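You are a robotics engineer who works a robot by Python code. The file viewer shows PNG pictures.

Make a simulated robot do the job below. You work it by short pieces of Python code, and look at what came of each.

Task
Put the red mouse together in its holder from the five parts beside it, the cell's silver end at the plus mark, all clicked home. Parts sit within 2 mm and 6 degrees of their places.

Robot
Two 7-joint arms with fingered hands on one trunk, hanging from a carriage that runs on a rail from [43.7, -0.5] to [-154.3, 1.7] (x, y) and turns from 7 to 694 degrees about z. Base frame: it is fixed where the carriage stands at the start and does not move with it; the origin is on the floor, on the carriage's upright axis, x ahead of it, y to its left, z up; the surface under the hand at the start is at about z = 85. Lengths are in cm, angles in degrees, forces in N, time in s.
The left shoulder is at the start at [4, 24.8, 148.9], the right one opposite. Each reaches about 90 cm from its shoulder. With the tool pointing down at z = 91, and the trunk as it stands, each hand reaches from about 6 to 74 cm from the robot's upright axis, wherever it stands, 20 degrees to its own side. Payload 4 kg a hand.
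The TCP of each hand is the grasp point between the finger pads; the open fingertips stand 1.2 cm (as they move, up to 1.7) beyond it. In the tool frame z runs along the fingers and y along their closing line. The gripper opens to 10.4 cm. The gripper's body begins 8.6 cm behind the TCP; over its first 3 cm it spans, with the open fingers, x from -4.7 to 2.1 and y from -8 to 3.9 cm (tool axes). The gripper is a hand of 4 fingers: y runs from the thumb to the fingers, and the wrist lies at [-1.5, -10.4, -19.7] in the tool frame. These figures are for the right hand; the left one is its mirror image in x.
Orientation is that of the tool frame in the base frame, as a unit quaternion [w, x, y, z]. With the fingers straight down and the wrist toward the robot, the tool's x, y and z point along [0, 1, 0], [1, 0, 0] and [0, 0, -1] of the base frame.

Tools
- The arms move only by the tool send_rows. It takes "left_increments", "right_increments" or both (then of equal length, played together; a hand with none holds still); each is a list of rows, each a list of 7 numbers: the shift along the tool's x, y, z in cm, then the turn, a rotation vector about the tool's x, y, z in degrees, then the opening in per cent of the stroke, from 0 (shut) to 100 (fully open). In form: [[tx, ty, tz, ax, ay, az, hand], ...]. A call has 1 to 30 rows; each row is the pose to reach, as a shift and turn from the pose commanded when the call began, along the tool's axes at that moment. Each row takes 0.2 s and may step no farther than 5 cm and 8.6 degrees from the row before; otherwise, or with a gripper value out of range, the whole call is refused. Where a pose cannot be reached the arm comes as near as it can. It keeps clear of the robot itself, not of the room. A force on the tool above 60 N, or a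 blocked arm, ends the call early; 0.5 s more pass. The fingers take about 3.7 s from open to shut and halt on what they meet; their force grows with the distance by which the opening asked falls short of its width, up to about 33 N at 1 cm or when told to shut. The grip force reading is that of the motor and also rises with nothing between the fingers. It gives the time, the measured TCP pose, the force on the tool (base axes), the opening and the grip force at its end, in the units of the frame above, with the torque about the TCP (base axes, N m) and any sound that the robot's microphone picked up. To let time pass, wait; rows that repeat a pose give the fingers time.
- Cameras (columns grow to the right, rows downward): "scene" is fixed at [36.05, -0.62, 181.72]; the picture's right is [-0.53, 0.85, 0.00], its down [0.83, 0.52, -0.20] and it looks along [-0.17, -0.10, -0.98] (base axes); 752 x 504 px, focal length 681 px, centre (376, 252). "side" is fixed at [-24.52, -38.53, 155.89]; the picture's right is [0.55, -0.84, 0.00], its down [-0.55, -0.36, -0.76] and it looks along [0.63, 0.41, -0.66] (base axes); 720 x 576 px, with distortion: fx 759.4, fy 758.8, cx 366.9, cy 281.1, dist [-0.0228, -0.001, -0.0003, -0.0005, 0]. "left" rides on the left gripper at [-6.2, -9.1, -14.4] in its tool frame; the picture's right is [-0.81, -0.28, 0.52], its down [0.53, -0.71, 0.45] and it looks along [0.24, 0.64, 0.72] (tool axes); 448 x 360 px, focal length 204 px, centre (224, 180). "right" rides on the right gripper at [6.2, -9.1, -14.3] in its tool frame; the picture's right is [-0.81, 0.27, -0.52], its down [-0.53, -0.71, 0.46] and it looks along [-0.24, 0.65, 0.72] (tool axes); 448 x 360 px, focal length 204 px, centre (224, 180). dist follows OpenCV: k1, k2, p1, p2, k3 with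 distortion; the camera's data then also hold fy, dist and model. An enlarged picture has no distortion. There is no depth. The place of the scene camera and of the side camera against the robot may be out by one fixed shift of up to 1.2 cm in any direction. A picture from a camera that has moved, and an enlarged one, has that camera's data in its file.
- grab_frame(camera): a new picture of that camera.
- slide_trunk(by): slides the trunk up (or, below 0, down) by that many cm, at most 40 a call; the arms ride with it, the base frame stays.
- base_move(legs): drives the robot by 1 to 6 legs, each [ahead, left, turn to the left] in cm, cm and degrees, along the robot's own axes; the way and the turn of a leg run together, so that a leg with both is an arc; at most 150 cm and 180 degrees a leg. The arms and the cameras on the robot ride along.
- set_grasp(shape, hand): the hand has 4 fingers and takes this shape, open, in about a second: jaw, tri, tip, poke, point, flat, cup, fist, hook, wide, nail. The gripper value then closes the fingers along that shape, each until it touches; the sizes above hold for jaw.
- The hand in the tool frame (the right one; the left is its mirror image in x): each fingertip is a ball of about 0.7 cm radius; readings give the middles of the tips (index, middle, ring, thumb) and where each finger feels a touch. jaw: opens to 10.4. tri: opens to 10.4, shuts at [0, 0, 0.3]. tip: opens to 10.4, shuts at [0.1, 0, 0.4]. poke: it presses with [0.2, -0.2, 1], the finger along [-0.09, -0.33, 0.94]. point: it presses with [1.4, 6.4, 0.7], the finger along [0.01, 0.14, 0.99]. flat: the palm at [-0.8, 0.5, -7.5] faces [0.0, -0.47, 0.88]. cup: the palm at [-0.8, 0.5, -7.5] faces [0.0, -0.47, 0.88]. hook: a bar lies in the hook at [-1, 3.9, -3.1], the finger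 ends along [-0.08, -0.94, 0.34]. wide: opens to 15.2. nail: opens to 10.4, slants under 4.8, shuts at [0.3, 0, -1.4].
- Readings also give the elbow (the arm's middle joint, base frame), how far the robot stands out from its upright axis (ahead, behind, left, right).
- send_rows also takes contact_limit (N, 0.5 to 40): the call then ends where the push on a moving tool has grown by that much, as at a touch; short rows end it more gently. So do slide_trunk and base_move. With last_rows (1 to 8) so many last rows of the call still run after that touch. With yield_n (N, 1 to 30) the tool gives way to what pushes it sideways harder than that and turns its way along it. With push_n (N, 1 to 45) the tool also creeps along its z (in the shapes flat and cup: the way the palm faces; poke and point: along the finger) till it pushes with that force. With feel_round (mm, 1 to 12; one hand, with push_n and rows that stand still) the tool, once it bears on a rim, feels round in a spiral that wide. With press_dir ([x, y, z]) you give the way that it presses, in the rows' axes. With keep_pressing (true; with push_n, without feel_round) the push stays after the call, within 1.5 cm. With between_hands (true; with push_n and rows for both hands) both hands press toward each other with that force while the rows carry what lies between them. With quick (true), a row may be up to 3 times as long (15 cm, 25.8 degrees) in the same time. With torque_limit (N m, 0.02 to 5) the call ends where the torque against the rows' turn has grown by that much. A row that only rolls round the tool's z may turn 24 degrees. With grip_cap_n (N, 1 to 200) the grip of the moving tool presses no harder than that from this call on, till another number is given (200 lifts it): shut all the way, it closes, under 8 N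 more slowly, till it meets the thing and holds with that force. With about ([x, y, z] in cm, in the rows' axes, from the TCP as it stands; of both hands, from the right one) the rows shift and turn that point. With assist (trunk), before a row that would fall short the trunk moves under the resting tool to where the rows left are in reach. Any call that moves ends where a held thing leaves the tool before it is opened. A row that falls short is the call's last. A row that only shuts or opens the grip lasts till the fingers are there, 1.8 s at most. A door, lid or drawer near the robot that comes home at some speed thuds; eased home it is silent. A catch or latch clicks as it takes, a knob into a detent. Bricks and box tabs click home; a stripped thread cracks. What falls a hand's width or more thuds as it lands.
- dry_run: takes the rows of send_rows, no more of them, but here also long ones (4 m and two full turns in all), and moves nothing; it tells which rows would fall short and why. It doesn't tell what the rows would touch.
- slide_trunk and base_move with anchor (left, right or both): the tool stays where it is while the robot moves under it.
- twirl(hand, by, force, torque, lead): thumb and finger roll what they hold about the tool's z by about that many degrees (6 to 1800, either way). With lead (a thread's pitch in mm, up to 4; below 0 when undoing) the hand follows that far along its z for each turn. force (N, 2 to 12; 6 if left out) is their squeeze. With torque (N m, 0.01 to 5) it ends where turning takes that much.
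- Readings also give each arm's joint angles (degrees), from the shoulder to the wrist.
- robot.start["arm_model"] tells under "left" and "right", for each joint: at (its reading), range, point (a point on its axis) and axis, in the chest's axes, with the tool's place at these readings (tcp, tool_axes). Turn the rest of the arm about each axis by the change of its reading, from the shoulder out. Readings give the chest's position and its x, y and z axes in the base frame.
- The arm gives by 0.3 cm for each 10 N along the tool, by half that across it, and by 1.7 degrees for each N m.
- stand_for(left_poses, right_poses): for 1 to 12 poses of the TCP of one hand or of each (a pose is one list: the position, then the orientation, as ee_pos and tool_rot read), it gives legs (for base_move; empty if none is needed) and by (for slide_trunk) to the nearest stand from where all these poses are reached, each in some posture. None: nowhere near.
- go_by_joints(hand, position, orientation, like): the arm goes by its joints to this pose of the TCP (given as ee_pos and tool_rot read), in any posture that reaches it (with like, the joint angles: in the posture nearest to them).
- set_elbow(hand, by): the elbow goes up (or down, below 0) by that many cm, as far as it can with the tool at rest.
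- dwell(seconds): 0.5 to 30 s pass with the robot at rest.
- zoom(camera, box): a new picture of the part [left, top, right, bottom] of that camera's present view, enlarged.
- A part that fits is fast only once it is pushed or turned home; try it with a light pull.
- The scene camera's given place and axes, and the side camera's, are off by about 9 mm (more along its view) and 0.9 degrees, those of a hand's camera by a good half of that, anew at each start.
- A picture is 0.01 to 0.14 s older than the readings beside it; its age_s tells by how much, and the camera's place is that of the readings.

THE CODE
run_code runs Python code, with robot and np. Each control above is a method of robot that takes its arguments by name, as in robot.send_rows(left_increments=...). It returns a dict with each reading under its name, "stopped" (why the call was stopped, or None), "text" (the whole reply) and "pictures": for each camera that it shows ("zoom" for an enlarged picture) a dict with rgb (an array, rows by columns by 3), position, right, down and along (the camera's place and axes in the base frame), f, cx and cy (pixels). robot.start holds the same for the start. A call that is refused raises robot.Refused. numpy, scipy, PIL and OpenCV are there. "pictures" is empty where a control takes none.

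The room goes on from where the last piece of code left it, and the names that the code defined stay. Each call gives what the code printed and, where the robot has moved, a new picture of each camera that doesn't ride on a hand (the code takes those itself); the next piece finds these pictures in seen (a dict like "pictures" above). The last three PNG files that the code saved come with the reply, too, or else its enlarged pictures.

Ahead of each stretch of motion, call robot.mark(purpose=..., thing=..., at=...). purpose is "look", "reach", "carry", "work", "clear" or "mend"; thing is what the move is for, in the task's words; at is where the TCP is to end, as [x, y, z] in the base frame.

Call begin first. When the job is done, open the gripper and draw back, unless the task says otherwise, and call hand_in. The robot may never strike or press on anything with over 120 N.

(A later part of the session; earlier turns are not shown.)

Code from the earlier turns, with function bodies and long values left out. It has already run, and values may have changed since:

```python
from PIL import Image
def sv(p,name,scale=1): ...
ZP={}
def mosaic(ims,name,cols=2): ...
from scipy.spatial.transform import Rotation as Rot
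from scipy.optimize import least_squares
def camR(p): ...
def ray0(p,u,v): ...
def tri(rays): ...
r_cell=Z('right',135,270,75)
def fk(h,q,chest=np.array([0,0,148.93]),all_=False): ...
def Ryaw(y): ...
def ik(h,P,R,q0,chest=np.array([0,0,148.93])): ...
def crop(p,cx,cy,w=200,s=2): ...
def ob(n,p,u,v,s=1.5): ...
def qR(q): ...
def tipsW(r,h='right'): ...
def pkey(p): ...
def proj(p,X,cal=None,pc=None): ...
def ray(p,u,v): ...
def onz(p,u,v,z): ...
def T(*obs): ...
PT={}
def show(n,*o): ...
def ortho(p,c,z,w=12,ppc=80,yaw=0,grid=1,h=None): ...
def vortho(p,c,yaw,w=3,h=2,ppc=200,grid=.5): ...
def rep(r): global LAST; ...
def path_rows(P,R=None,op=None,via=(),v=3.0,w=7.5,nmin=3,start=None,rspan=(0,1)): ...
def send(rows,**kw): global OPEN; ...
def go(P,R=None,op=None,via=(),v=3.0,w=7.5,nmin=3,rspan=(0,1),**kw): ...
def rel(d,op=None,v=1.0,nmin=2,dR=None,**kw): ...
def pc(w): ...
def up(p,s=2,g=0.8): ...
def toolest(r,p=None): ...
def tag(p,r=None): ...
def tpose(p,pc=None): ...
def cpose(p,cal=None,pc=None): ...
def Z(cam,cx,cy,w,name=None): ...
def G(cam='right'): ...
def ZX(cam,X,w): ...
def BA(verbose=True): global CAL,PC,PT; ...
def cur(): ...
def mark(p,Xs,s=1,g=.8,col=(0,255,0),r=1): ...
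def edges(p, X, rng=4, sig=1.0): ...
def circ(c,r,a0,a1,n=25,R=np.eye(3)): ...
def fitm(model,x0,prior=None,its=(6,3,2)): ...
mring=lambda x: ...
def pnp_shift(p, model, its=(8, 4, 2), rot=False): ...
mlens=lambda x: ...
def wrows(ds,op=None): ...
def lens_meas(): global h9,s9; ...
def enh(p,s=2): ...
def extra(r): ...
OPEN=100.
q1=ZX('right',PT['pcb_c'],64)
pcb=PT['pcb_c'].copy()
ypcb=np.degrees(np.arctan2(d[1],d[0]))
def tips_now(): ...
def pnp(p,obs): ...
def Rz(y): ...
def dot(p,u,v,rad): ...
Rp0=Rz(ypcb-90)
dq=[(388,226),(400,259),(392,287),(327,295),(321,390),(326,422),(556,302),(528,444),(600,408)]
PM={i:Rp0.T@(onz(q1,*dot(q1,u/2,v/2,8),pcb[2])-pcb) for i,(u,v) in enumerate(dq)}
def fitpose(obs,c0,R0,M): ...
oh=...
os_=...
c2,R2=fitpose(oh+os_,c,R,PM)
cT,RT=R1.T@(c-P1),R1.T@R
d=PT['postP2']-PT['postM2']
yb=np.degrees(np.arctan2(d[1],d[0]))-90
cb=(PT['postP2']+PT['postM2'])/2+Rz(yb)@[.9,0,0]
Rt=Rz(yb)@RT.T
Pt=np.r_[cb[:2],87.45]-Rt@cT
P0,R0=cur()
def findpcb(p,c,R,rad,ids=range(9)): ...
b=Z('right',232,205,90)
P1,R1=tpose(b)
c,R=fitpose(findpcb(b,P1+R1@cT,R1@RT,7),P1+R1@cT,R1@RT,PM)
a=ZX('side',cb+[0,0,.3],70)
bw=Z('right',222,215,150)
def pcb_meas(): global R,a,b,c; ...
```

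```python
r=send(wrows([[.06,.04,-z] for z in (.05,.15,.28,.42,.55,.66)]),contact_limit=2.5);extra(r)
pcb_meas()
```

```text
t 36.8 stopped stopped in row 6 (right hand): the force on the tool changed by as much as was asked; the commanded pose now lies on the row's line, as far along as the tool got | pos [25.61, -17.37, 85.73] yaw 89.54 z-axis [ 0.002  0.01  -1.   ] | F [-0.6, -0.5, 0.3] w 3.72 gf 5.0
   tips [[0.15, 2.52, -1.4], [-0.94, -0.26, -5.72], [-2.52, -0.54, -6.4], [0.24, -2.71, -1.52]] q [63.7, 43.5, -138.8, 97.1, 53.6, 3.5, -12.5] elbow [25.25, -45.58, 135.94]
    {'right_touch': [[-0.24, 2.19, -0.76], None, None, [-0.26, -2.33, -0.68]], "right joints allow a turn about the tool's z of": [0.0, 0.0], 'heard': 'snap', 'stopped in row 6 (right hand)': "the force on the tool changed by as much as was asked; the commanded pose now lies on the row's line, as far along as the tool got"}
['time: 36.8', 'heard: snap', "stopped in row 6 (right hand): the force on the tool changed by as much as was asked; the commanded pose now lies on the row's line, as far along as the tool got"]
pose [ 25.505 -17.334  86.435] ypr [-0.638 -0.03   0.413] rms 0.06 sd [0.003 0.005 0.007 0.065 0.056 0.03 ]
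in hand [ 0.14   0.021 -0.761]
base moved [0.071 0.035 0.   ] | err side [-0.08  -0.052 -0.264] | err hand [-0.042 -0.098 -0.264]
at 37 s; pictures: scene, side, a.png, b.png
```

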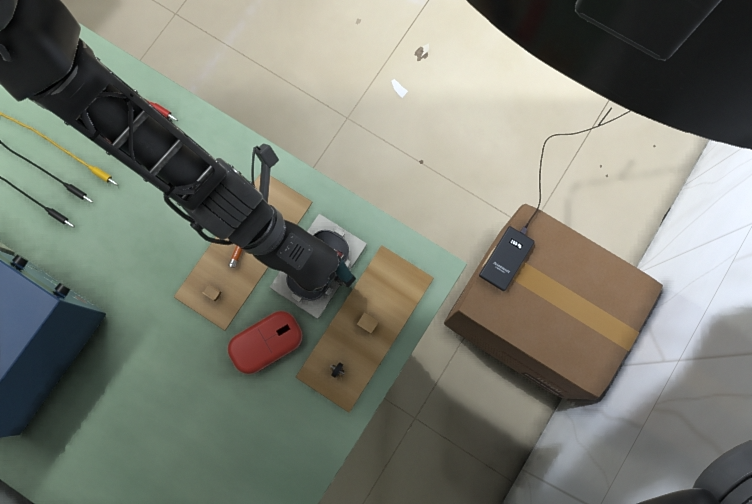

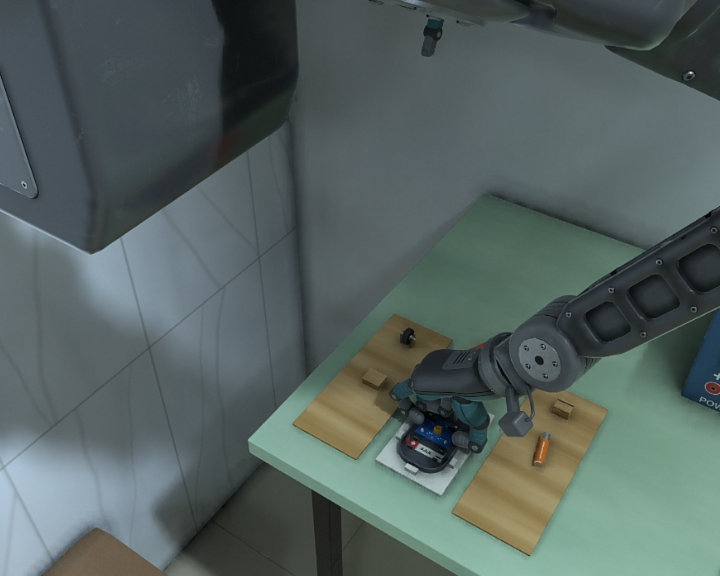

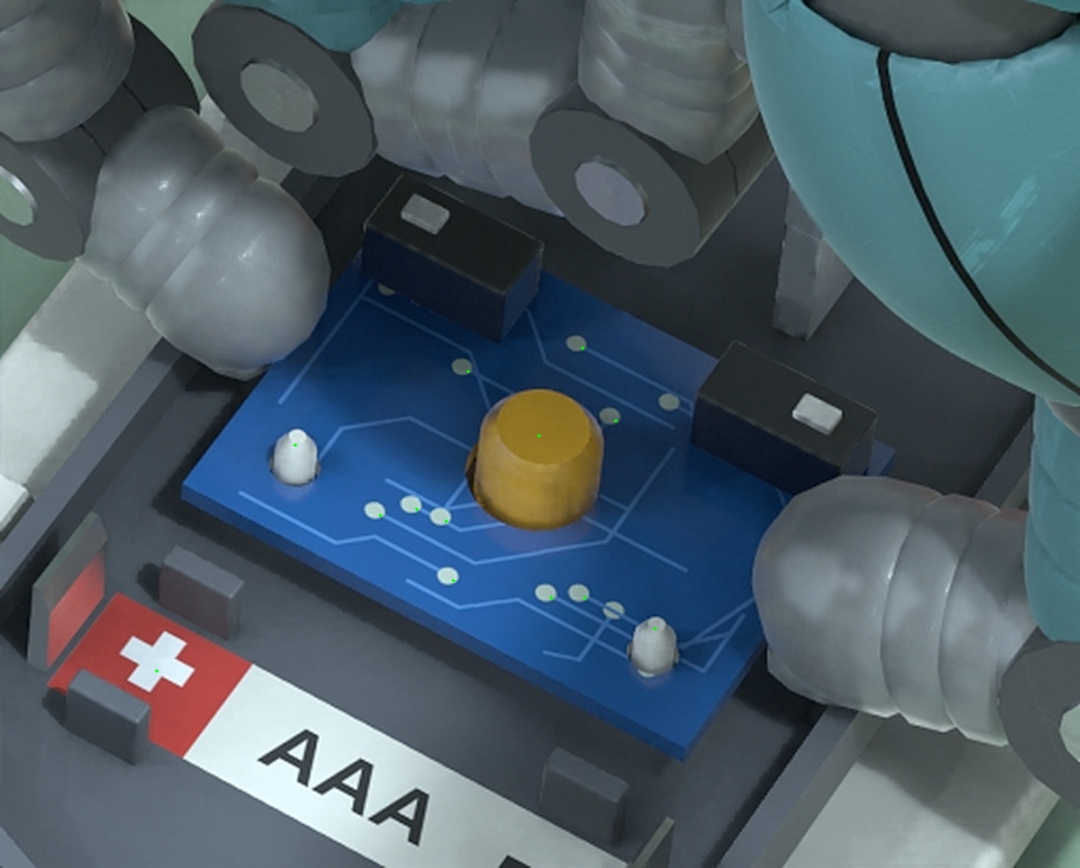

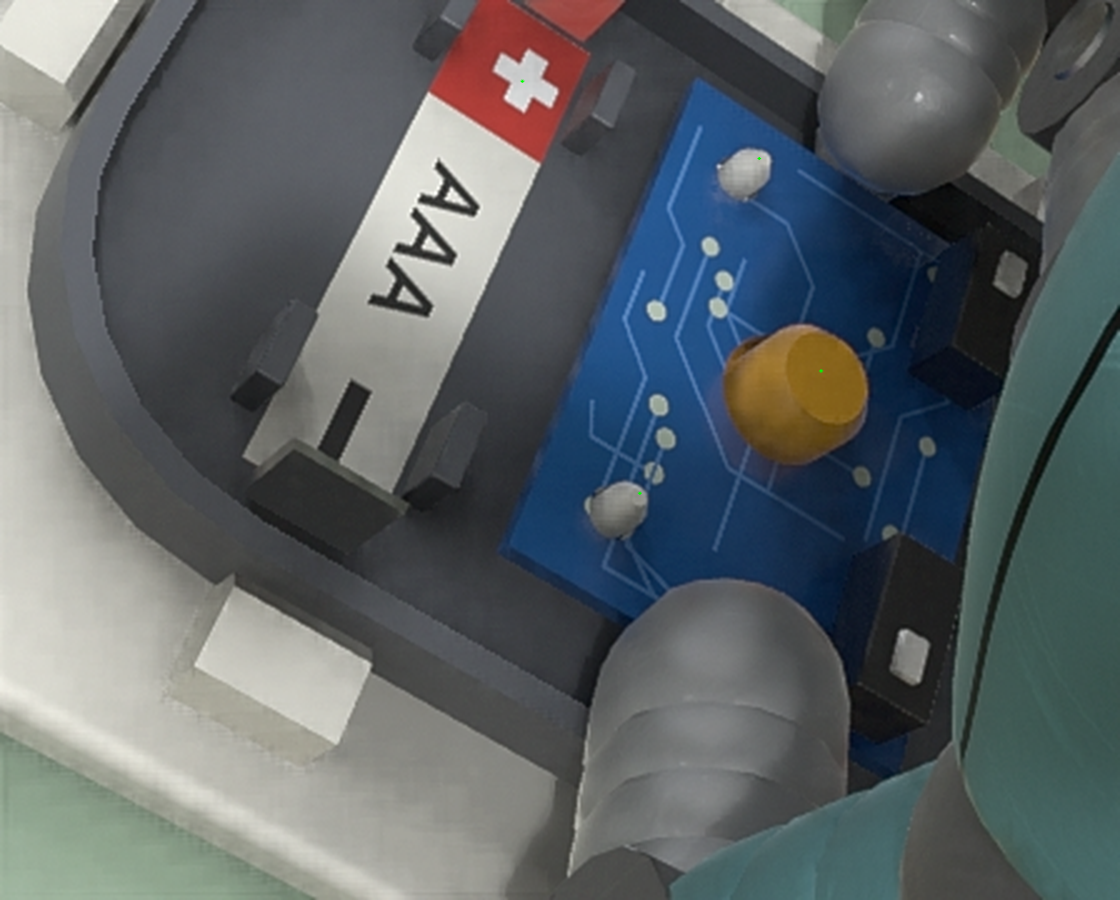

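```python
robot.mark(purpose='clear',thing='circuit board',at=[25.6,-17.4,88.2])
r=send(wrows([[0,0,-.06],[0,0,-.06],[0,0,0],[0,0,.3],[0,0,1.2],[0,0,2.5]],[0,pc(4.5),pc(4.5),pc(4.5),pc(4.5),pc(4.5)]));extra(r)
# cell pose from the start pictures (silhouette lines)
def cyl_sil(p,c,ax,rad,s0,s1,n=20):
    o,_=cpose(p);out=[]
    w=o-c;w=w-ax*(w@ax);D=np.linalg.norm(w);w/=D;nn=np.cross(ax,w)
    for sg in (1,-1):
        off=rad*(w*rad/D+sg*nn*np.sqrt(1-(rad/D)**2));out.append((p,c+off+np.linspace(s0,s1,n)[:,None]*ax))
    return out
def axv(y,pt=0): return np.array([np.cos(np.radians(y))*np.cos(np.radians(pt)),np.sin(np.radians(y))*np.cos(np.radians(pt)),np.sin(np.radians(pt))])
def cyl_ring(p,c,ax,rad,s,half=60,n=15):
    o,_=cpose(p);w=o-c;w=w-ax*(w@ax);w/=np.linalg.norm(w);nn=np.cross(ax,w);t=np.radians(np.linspace(-half,half,n))
    return (p,c+s*ax+rad*(np.cos(t)[:,None]*w+np.sin(t)[:,None]*nn))
c0_,c1_=ZP['cell']
cm=T((c0_,450,660-579),(c1_,1083-752,1048-579))[0];print(cm)
def mcell(x,ps): 
    ax=axv(x[3],x[4]);return [m for p in ps for m in cyl_sil(p,x[:3],ax,.525,-2,.9)+[cyl_ring(p,x[:3],ax,.525,1.11)]]
xc=fitm(lambda x:mcell(x,[c0_,c1_,r_cell]),np.r_[cm+2.225*axv(11.3),11.3,0],its=(8,4,2))
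ax=axv(xc[3]);print('minus end s',(cm-xc[:3])@ax,'nub s',(onz(c0_,303,1003-579,xc[2])-xc[:3])@ax)
mosaic([mark(p,[X for q,X in mcell(xc,[p])]+[xc[:3]+2.225*ax,xc[:3]-2.225*ax]) for p in (c0_,c1_)],'a.png')
for P,y in (([30.1,-28.1,84.6],101.3),([22.8,-17.2,85.5],179.5),([36.6,-6.8,87],179.3),([36.6,-6.8,91],179.3),([38.6,-17.5,86.5],243),([38.6,-17.5,86.5],63),([25.5,-17.2,87.5],-90.5)):
    P0,R0=cur();rows=[[*map(float,R0.T@((np.array(P)-P0)*t)),0,0,float(-(y-89.5)*t),OPEN] for t in np.linspace(.1,1,10)]
    print(P,y,robot.dry_run(right_increments=rows)['text'].split('right fingertips')[0])
```

```text
t 38.9 stopped None | pos [25.66, -17.36, 88.2] yaw 89.54 z-axis [ 0.004  0.01  -1.   ] | F [-0.2, 0.5, 0.7] w 4.42 gf 0.1
   tips [[0.05, 2.94, -1.4], [-0.85, -0.38, -4.75], [-2.49, -0.65, -5.6], [0.13, -2.97, -1.47]] q [66.7, 46.6, -138.9, 102.4, 53.0, 0.8, -12.5] elbow [24.8, -46.79, 137.5]
    {"right joints allow a turn about the tool's z of": [0.0, 0.0]}
['time: 38.9']
[ 28.047 -28.585  85.714]
fit [ 30.232 -28.123  85.691  11.739   1.287] rms 0.68 n 164 sd [0.003 0.001 0.006 0.081 0.301]
minus end s -2.23326703276667 nub s 2.217715750827393
[30.1, -28.1, 84.6] 101.3 every row is in reach

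[22.8, -17.2, 85.5] 179.5 every row is in reach

[36.6, -6.8, 87] 179.3 every row is in reach

[36.6, -6.8, 91] 179.3 every row is in reach

[38.6, -17.5, 86.5] 243 every row is in reach

[38.6, -17.5, 86.5] 63 every row is in reach

[25.5, -17.2, 87.5] -90.5 every row is in reach
at 39 s; pictures: scene, side, a.png
```

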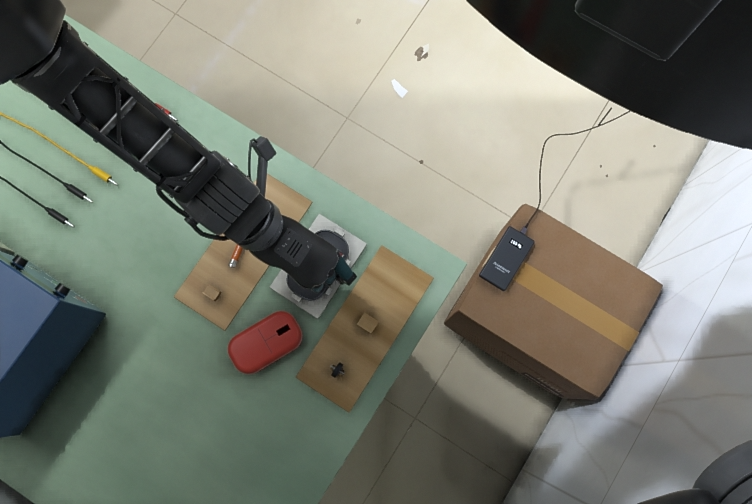

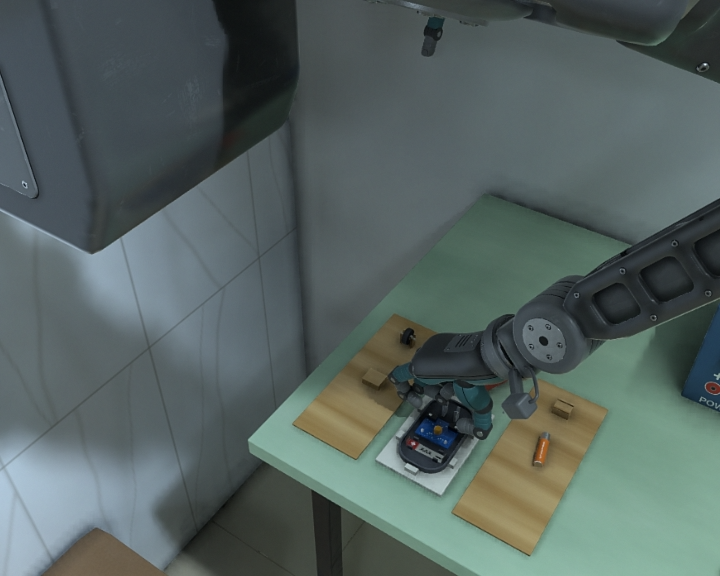

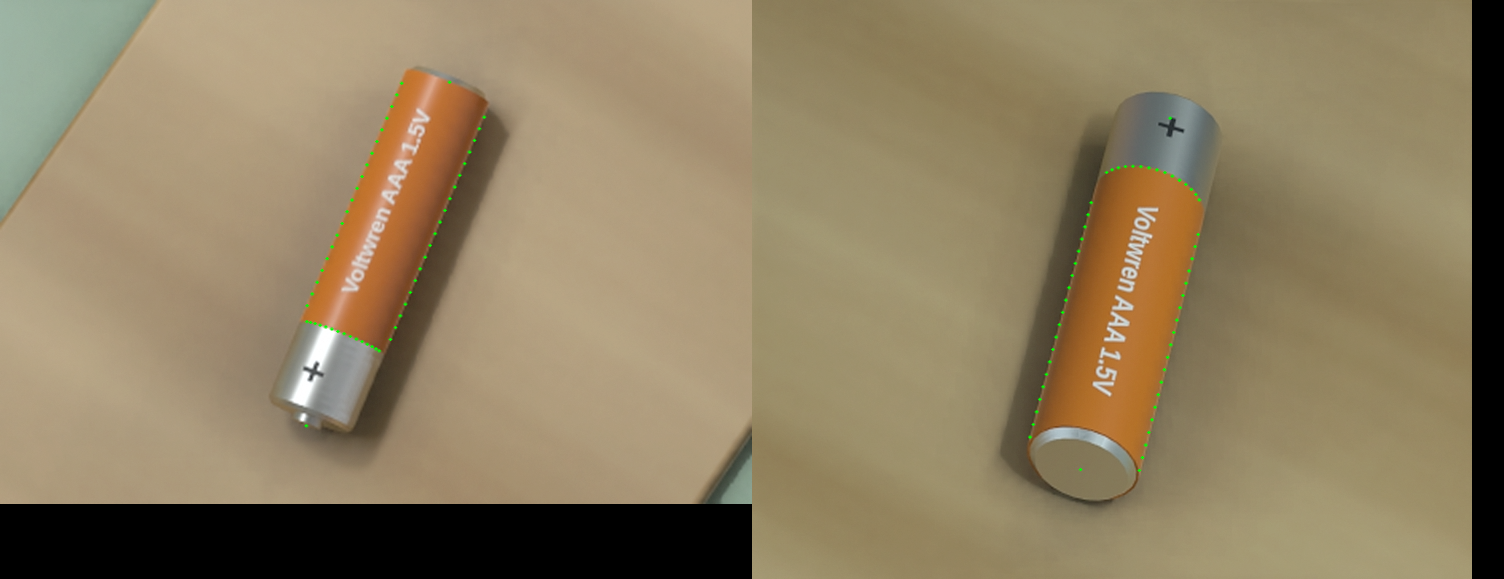

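```python
cn=Z('side',541,449,62);mc=lambda x,ps:mcell(np.r_[x[:2],85.70,x[2],0],ps)
xc=fitm(lambda x:mc(x,[c0_,cn,r_cell]),np.r_[xc[:2],xc[3]],its=(6,3,2))
cc=np.r_[xc[:2],85.70];yc=xc[2]
tgt=np.r_[(cc-Ryaw(yc+90)@[0.25,0,0])[:2],85.5]
robot.mark(purpose='reach',thing='cell',at=[float(tgt[0]),float(tgt[1]),84.65])
P0,R0=cur()
r=go(tgt,yc+90,pc(2.2),via=[P0+[0,0,1.5],tgt+[0,0,5]],v=2.0)
a=ZX('side',cc,70);b=Z('right',226,205,100);P1,R1=tpose(b);print(P1,R1.T@(cc-P1))
mosaic([mark(a,[X for q,X in mc(xc,[a])],1.2),mark(b,[X for q,X in mc(xc,[b])],2)],'a.png')
bd2=Z('side',436,436,70);bs2=Z('scene',318,266,80);mosaic([bd2['rgb'],bs2['rgb']],'b.png')
```

```text
fit [ 30.224 -28.122  11.574] rms 0.58 n 152 sd [0.002 0.001 0.061]
t 41.3 stopped None | pos [30.43, -28.04, 85.56] yaw 101.59 z-axis [-0.002  0.002 -1.   ] | F [-0.4, -0.4, 0.2] w 2.55 gf 4.2
   tips [[0.21, 1.96, -1.39], [-0.85, -0.38, -4.75], [-2.49, -0.65, -5.6], [0.22, -1.98, -1.55]] q [65.9, 49.1, -137.1, 83.2, -17.3, 25.8, 45.2] elbow [23.96, -47.88, 137.53]
    {"right joints allow a turn about the tool's z of": [260.0, -210.0]}
[ 30.5   -28.065  85.563] [ 0.282  0.    -0.137]
at 41 s; pictures: scene, side, a.png, b.png
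```

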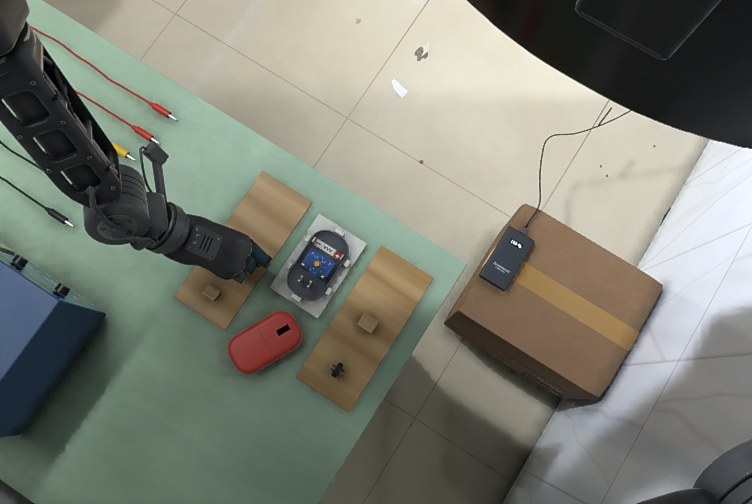

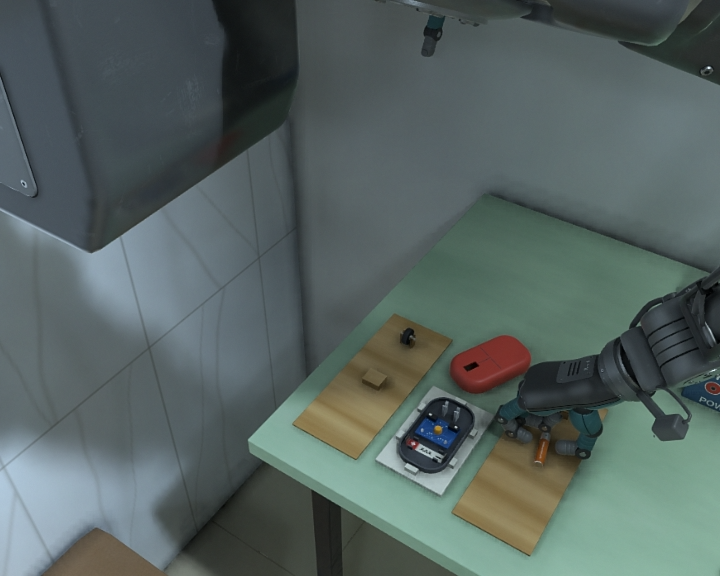

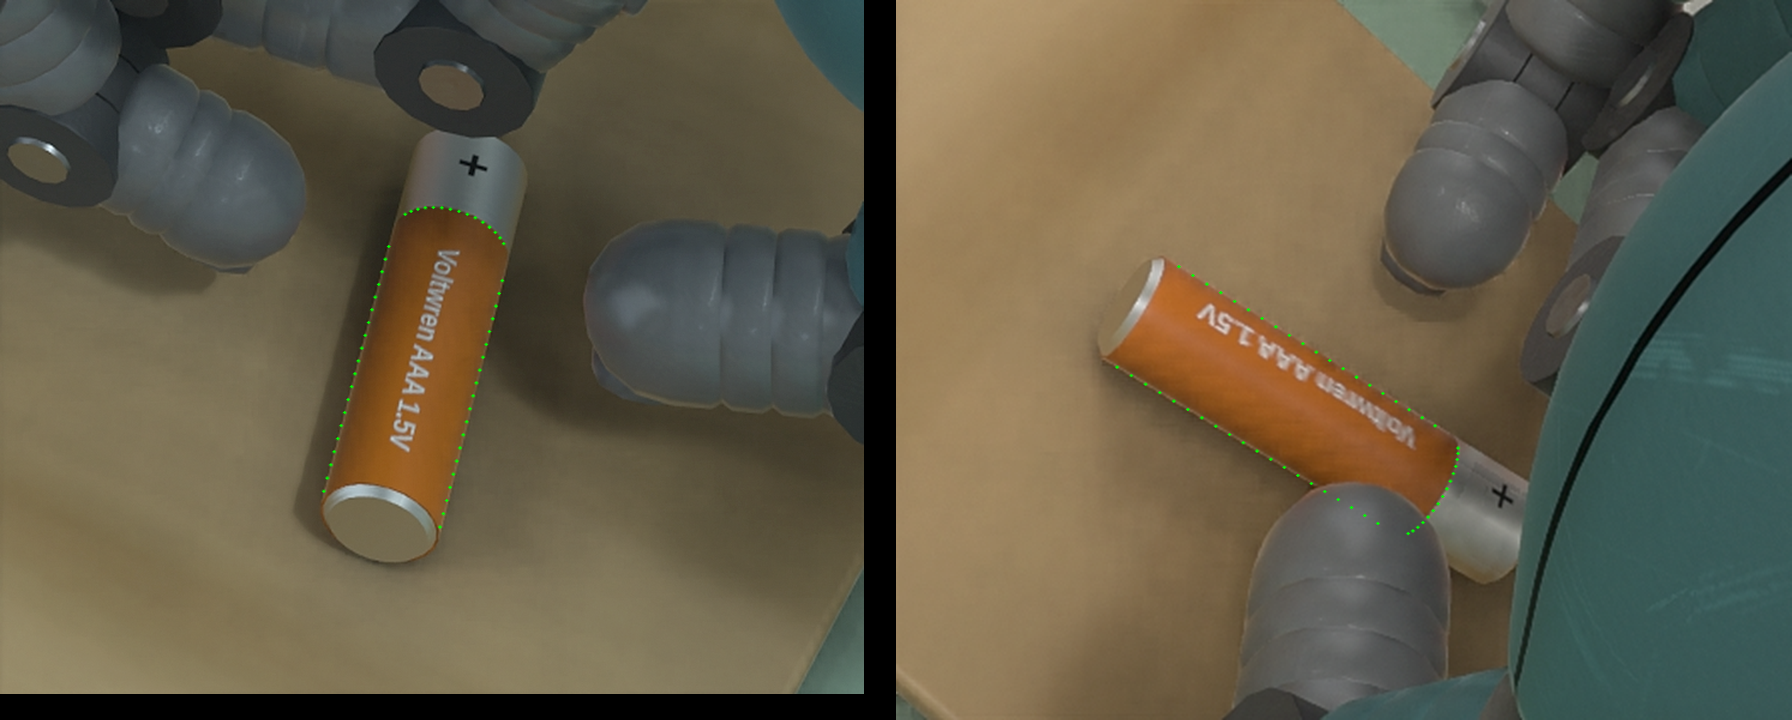

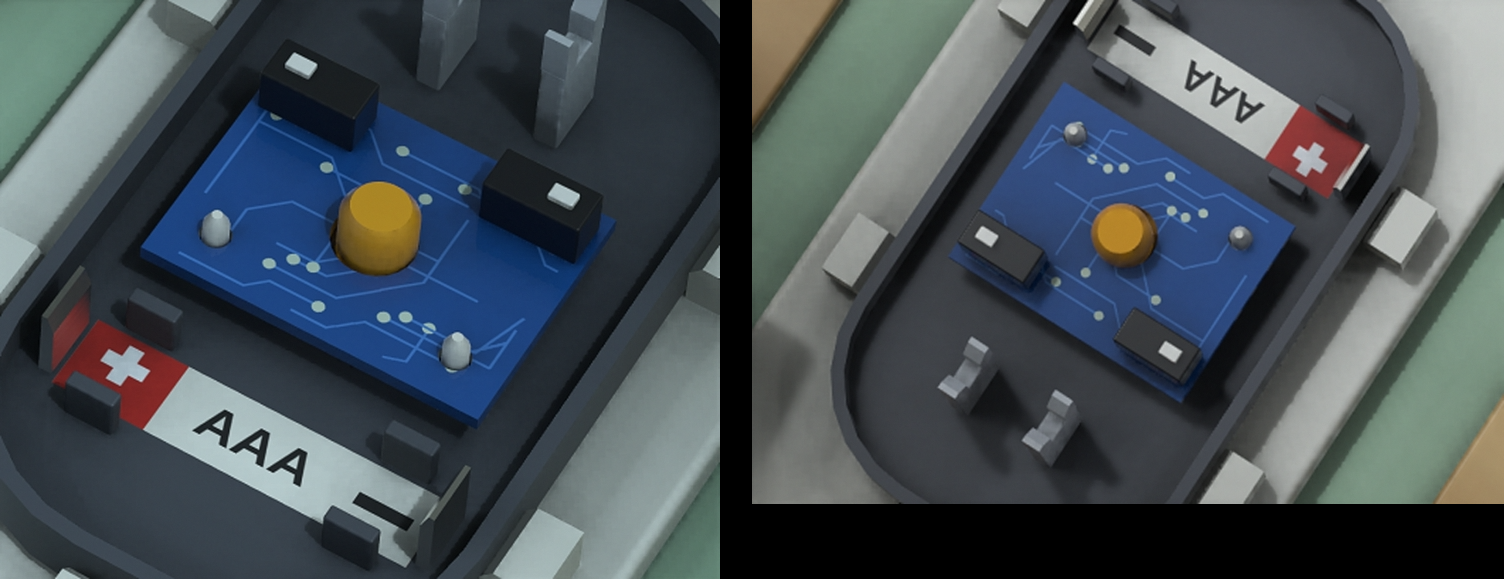

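```python
r=send([[0,0,.35,0,0,0,OPEN],[0,0,.6,0,0,0,OPEN],[0,0,.6,0,0,0,OPEN],[0,0,.6,0,0,0,OPEN]],push_n=3)
if r['right_ft_force'][2]>1.2 or r.get('right_touch'):
    r=send([[0,0,0,0,0,0,0]]*3,push_n=3,grip_cap_n=5);extra(r)
    a0=ZX('side',cc,70);b0=Z('right',226,205,100)
    mosaic([up(a0,1.2),up(b0,2)],'a.png')
    if r['right_width']>0.3:
        robot.mark(purpose='carry',thing='cell, into its bay with the silver end at the plus mark',at=[22.8,-17.0,85.8])
        r=send([[0,0,-.8*k,0,0,0,0] for k in (1,2,3)]);extra(r)
        b=Z('right',226,205,100);P1,R1=tpose(b);a=ZX('side',P1+[0,0,1],70);mosaic([up(a,1.2),up(b,2)],'b.png')
```

```text
t 42.6 stopped None | pos [30.52, -27.92, 84.54] yaw 101.59 z-axis [-0.002 -0.    -1.   ] | F [0.3, 0.9, 0.9] w 2.24 gf 0.1
   tips [[0.26, 1.89, -1.36], [-0.81, -0.37, -4.63], [-2.45, -0.63, -5.48], [0.38, -1.85, -1.56]] q [63.7, 48.1, -135.7, 80.9, -16.6, 26.2, 44.1] elbow [24.08, -47.57, 136.68]
    {'left_mean force': [-0.23, -0.09, 0.32], 'right_mean force': [0.08, -0.03, 0.21], 'right_touch': [[0.58, 1.37, -0.66], None, None, [0.32, -1.85, -0.73]], "right joints allow a turn about the tool's z of": [230.0, -210.0]}
t 44.5 stopped None | pos [30.52, -27.87, 84.5] yaw 101.59 z-axis [-0.002  0.002 -1.   ] | F [-0.9, 0.6, 4.0] w 0.67 gf 5.5
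   tips [[0.46, 0.79, -1.49], [-0.79, -0.43, -5.53], [-2.47, -0.7, -6.26], [0.36, -1.35, -1.61]] q [63.5, 48.0, -135.5, 80.8, -16.5, 26.3, 44.0] elbow [24.01, -47.58, 136.17]
    {'left_mean force': [-0.02, -0.18, -0.18], 'right_mean force': [-0.36, 0.02, 2.13], 'right_touch': [[0.49, 0.7, -1.2], None, None, [0.26, -0.69, -1.39]], "right joints allow a turn about the tool's z of": [230.0, -210.0]}
['time: 44.5']
t 45.5 stopped None | pos [30.49, -28.1, 86.8] yaw 101.59 z-axis [ 0.  0. -1.] | F [-0.5, -0.1, 0.4] w 0.44 gf 5.5
   tips [[0.35, 0.81, -1.29], [-0.74, -0.23, -5.74], [-2.56, -0.49, -6.32], [0.32, -1.21, -1.41]] q [66.6, 51.7, -135.2, 86.1, -23.9, 25.8, 50.5] elbow [23.3, -48.88, 138.3]
    {'right_touch': [[0.41, 0.31, -1.29], None, None, [0.27, -0.73, -1.28]], "right joints allow a turn about the tool's z of": [290.0, -210.0]}
['time: 45.5']
at 46 s; pictures: scene, side, a.png, b.png
```

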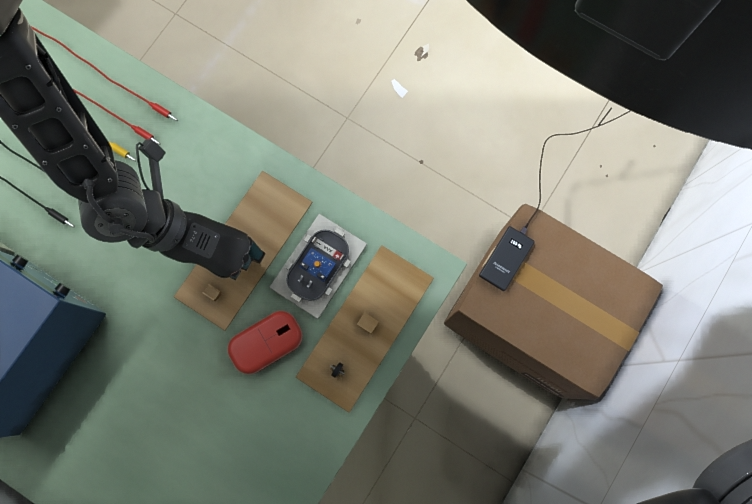

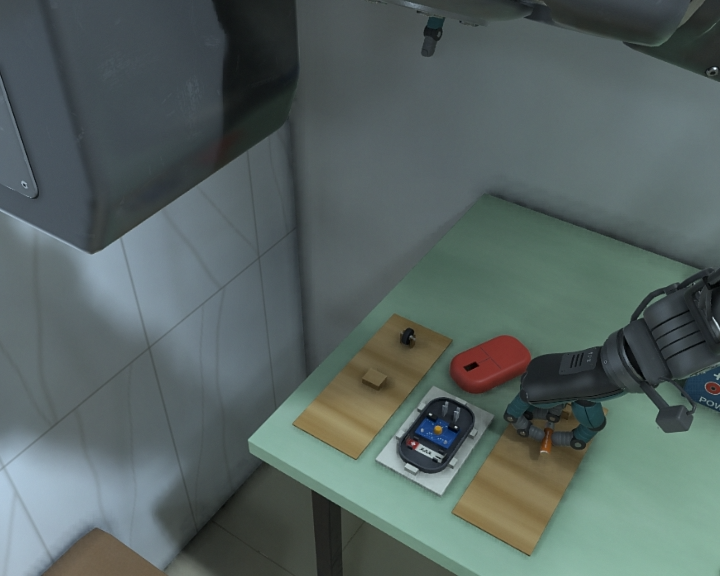

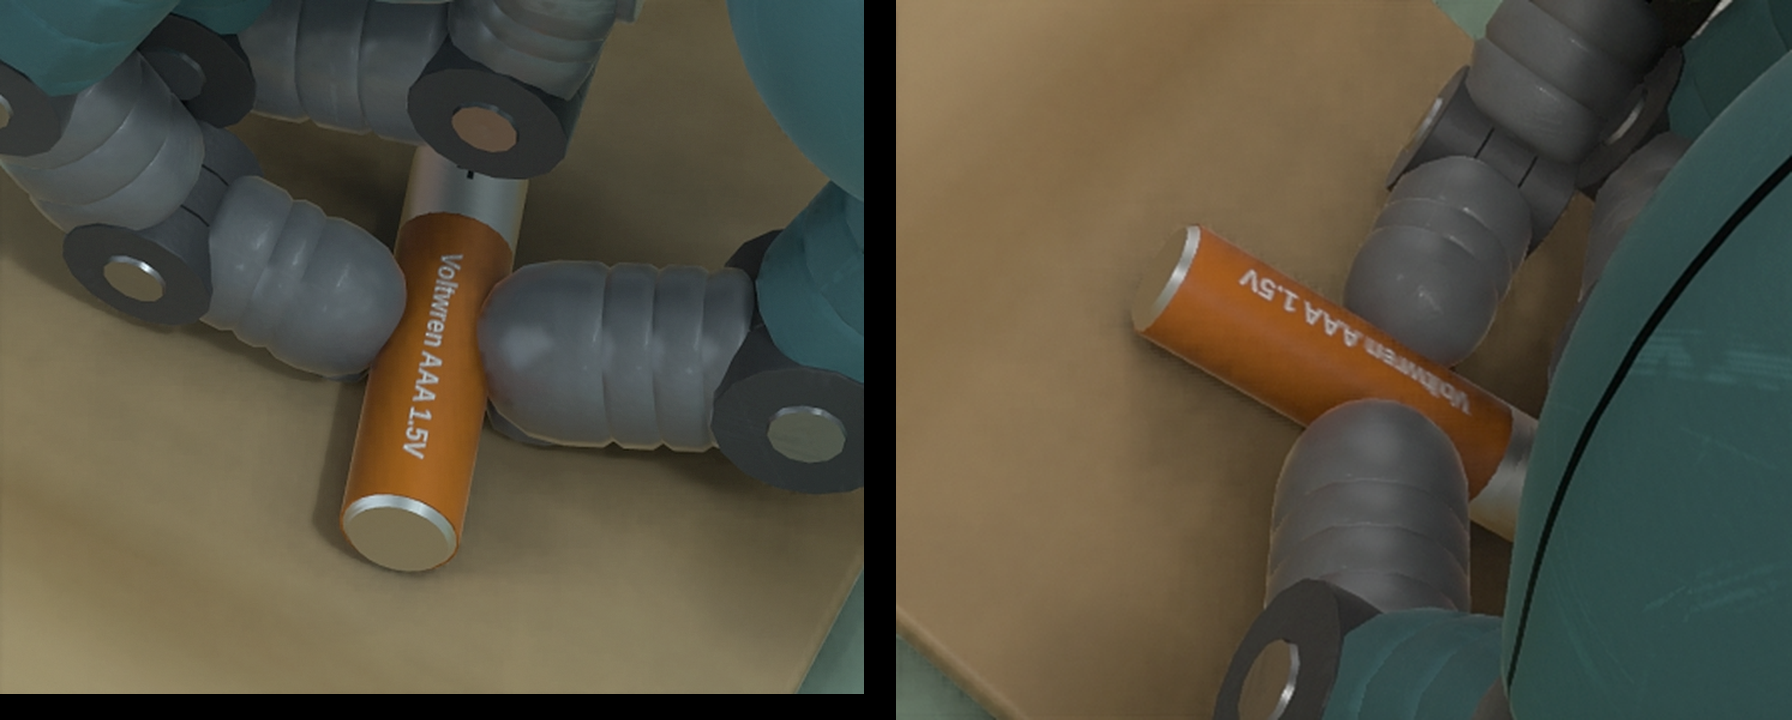

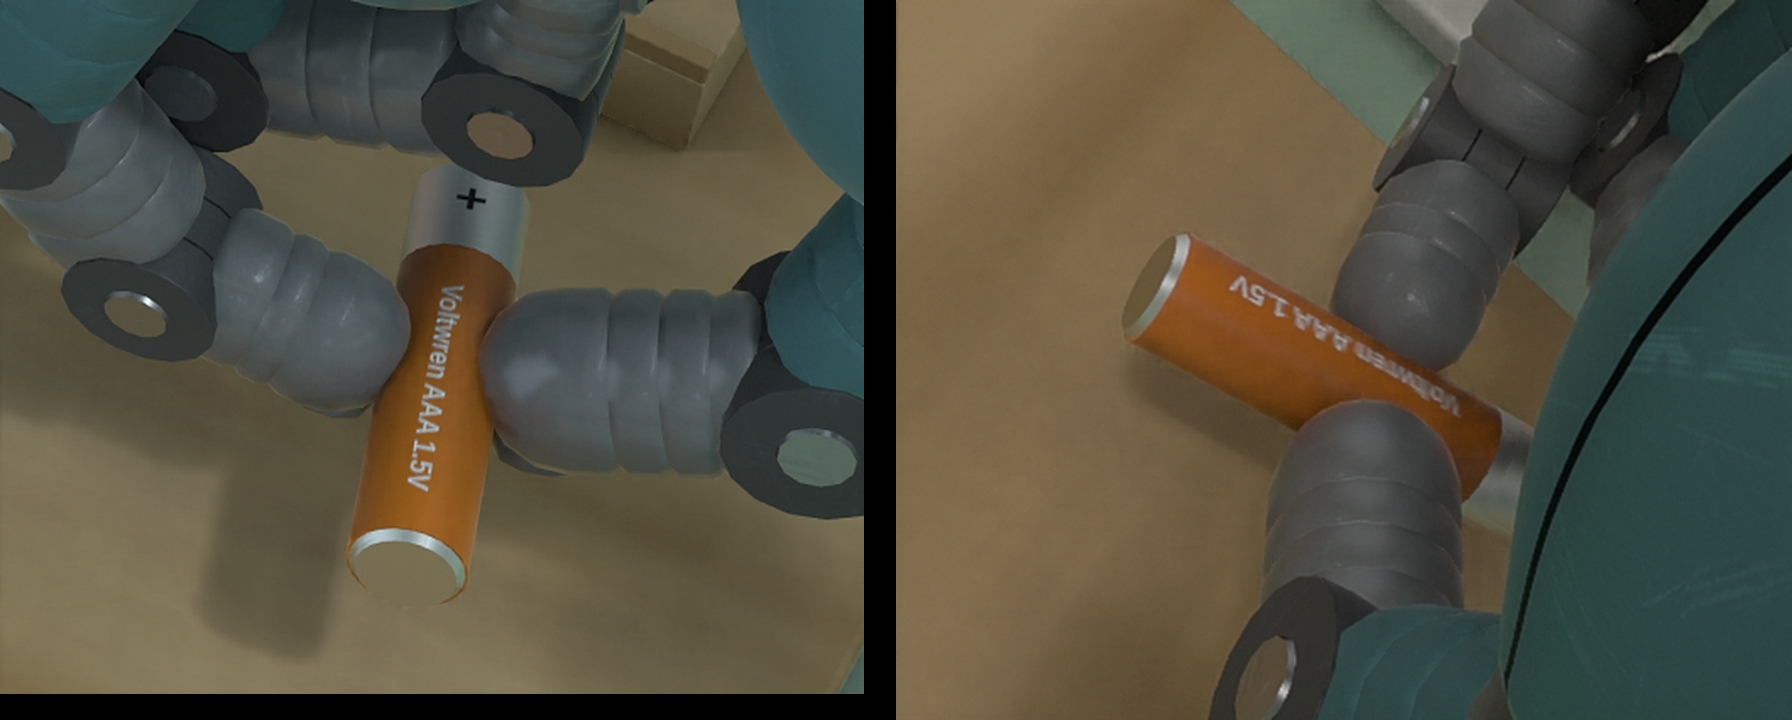

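```python
sm=fitm(lambda x:[cyl_ring(p,cc,axv(yc),.525,x[0]) for p in (c0_,cn,c1_)],[-2.14],its=(3,2))[0]
def mheld(x,ps):
    ax=axv(x[3],x[4]);out=[]
    for p in ps: out+=cyl_sil(p,x[:3],ax,.525,-2.05,-.8)+[cyl_ring(p,x[:3],ax,.525,1.11,45),cyl_ring(p,x[:3],ax,.525,sm,60)]
    return out
cm=T((a,407/1.2,572/1.2),(b,(1150-896)/2,286/2))[0];print(cm)
x0=np.r_[cm+2.225*axv(14),14,0]
xh=fitm(lambda x:mheld(x,[a,b]),x0,its=(5,3,2))
xh2=fitm(lambda x:mheld(x,[b]),xh,its=(3,2))
print(R1.T@(xh[:3]-P1),R1.T@(xh2[:3]-P1))
mosaic([mark(a,[X for q,X in mheld(xh,[a])],1.2),mark(b,[X for q,X in mheld(xh,[b])],2)],'a.png')
c,R=fitpose(findpcb(bd2,np.r_[cb[:2],86.38],Rz(yb),11,[0,3,4,6,7,8])+findpcb(bs2,np.r_[cb[:2],86.38],Rz(yb),8,[0,3,4,6,7,8]),np.r_[cb[:2],86.38],Rz(yb),PM)
pP=show('postP',(bd2,217,214),(bs2,1238-752,233));pM=show('postM',(bd2,457,336),(bs2,1073-752,129))
mosaic([ortho(bs2,cb+Rz(yb)@[-2.7,0,0],85.775,3,140,yb,.5,h=6),ortho(bd2,cb+Rz(yb)@[-2.7,0,0],85.775,3,140,yb,.5,h=6),ortho(bs2,cb+Rz(yb)@[-2.7,0,0],86.65,3,140,yb,.5,h=6),ortho(bd2,cb+Rz(yb)@[-2.7,0,0],86.65,3,140,yb,.5,h=6)],'b.png',4)
```

```text
fit [-2.155] rms 0.55 n 42 sd [0.001]
[ 28.037 -28.946  87.869]
fit [ 30.158 -28.382  87.879  14.969   0.189] rms 0.73 n 114 sd [0.005 0.004 0.007 0.15  0.135]
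fit [ 30.268 -28.137  87.607  12.705   3.34 ] rms 0.24 n 70 sd [0.005 0.01  0.012 0.152 0.209]
[ 0.425 -0.212 -1.073] [ 0.268  0.005 -0.801]
pose [ 25.525 -17.271  86.378] ypr [-0.186  0.26   0.383] rms 0.6 sd [0.003 0.002 0.006 0.522 0.296 0.128]
postP [ 24.627 -15.769  86.76 ] [0.01 0.01]
postM [ 24.606 -18.763  86.767] [0.007 0.007]
at 46 s; pictures: a.png, b.png
```

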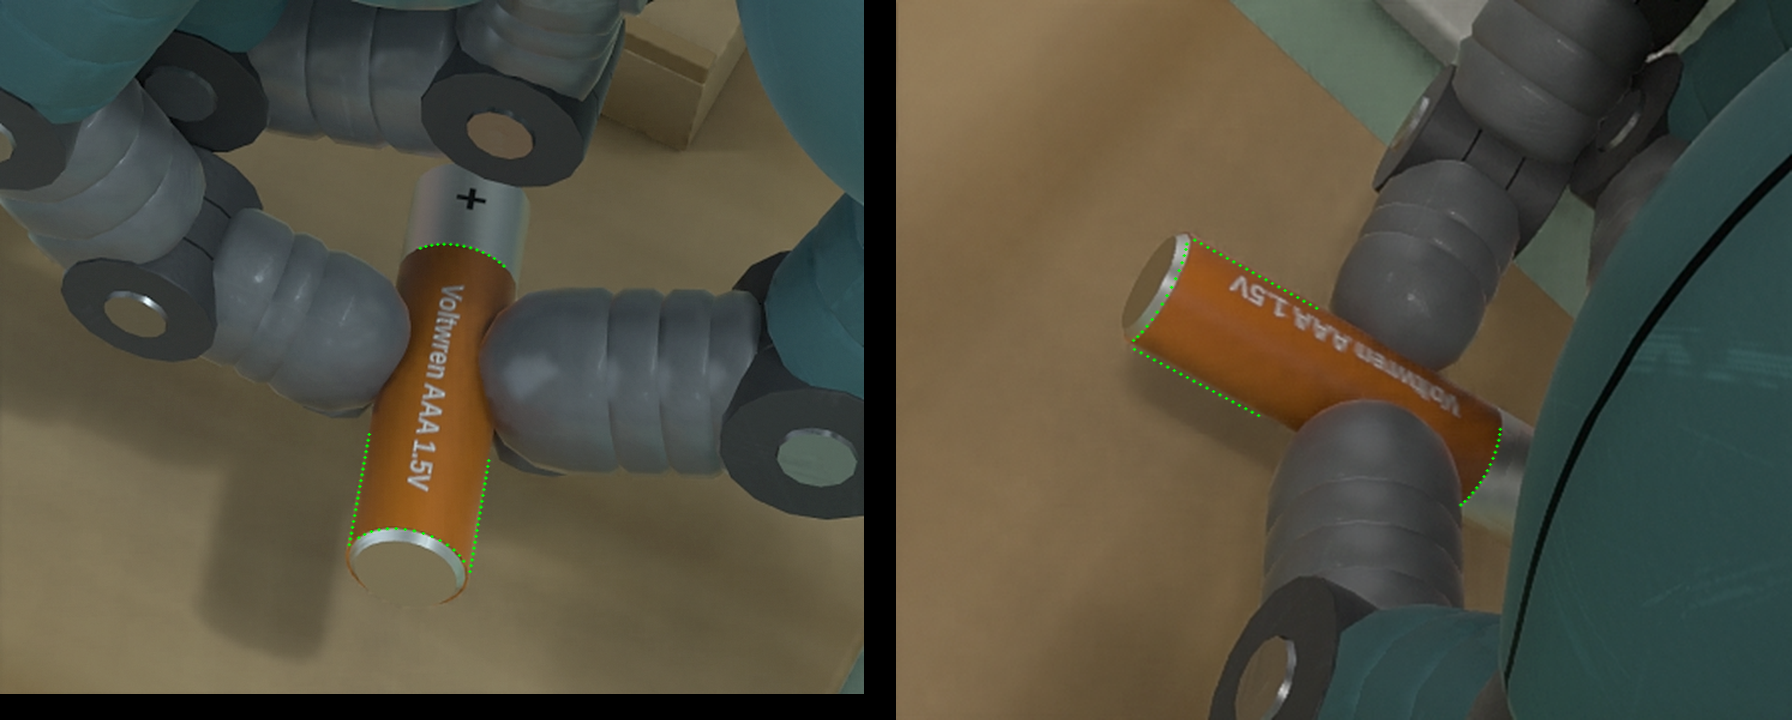

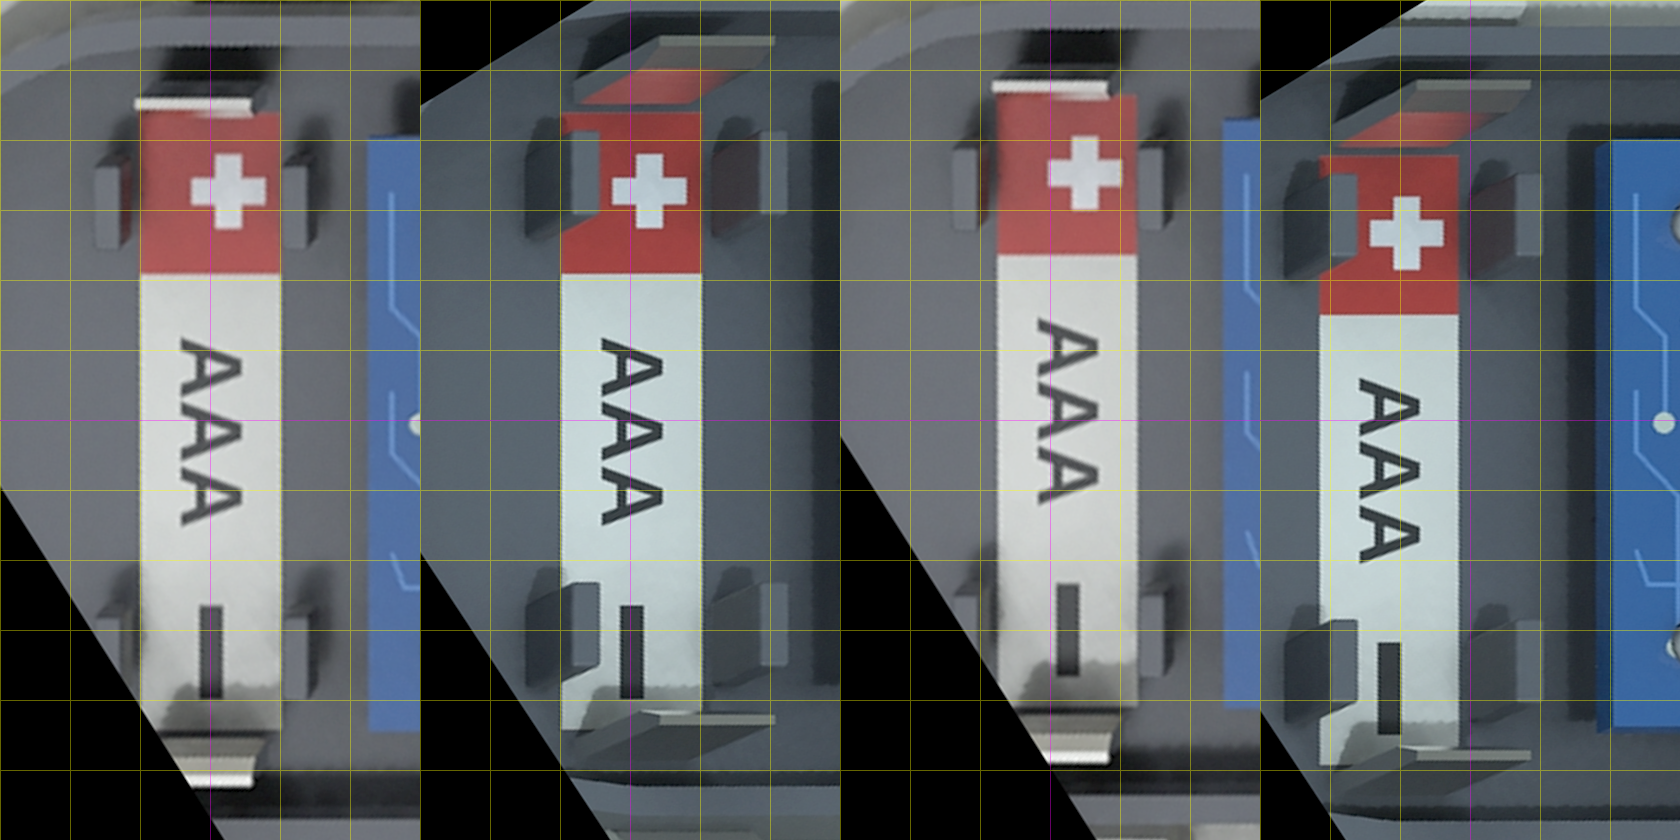

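```python
print('thumb knuckle',R1.T@(T((a,815/1.2,452/1.2),(b,(1276-896)/2,680/2))[0]-P1),'index knuckle',R1.T@(T((a,135/1.2,315/1.2),(b,(1413-896)/2,124/2))[0]-P1))
cT=R1.T@(xh[:3]-P1);aT=R1.T@axv(xh[3],0)
bay=cb+Rz(yb)@[-2.7,0,0];bay[2]=85.775+.525
Rt=Rot.from_rotvec(-9*axv(yb+90),degrees=True).as_matrix()@Rz(yb+90-xh[3])@R1
print(Rt,Rt@aT)
Pt=bay+[0,0,1.35]-Rt@cT
P0,R0=cur()
rows=path_rows(Pt,Rt,via=[P0+[0,0,1.5],Pt+[0,0,3]],v=2,w=6.5,rspan=(0,.92));print(len(rows),robot.dry_run(right_increments=rows)['text'])
r=send(rows)
b=Z('right',226,205,100);P1,R1=tpose(b);a=ZX('side',bay+[0,0,.6],70);s=ZX('scene',bay,70)
def held0(P1,R1):
    ax=R1@aT;return np.r_[P1+R1@cT,np.degrees(np.arctan2(ax[1],ax[0])),np.degrees(np.arcsin(ax[2]))]
x0=held0(P1,R1);print(x0,bay)
mosaic([mark(a,[X for q,X in mheld(x0,[a])],1.2),mark(b,[X for q,X in mheld(x0,[b])],2),mark(s,[X for q,X in mheld(x0,[s])],1.2)],'a.png')
```

```text
thumb knuckle [ 0.863 -3.404 -2.138] index knuckle [ 1.046  2.49  -1.489]
[[-0.065 -0.986  0.156]
 [-0.998  0.066 -0.002]
 [-0.009 -0.156 -0.988]] [ 0.007  1.    -0.   ]
15 every row is in reach
right fingertips at the last pose, as now bent (base frame): [[21.7, -17.1, 87.7], [22.2, -16.0, 92.2], [22.4, -14.3, 93.0], [23.7, -17.2, 88.2]]
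t 49.0 stopped None | pos [22.69, -16.89, 86.41] yaw 176.63 z-axis [ 0.155 -0.002 -0.988] | F [-0.4, 0.2, 0.5] w 0.49 gf 4.6
   tips [[0.47, 0.76, -1.39], [-0.74, -0.23, -5.74], [-2.56, -0.49, -6.32], [0.32, -1.21, -1.41]] q [59.2, 32.9, -125.5, 96.1, -96.4, 51.9, 68.6] elbow [27.72, -40.25, 132.86]
    {'right_touch': [[0.33, 0.27, -1.3], None, None, [0.27, -0.72, -1.29]], "right joints allow a turn about the tool's z of": [160.0, -140.0]}
[ 22.713 -17.222  87.394  89.993  -0.122] [ 22.821 -17.241  86.3  ]
at 49 s; pictures: scene, side, a.png
```

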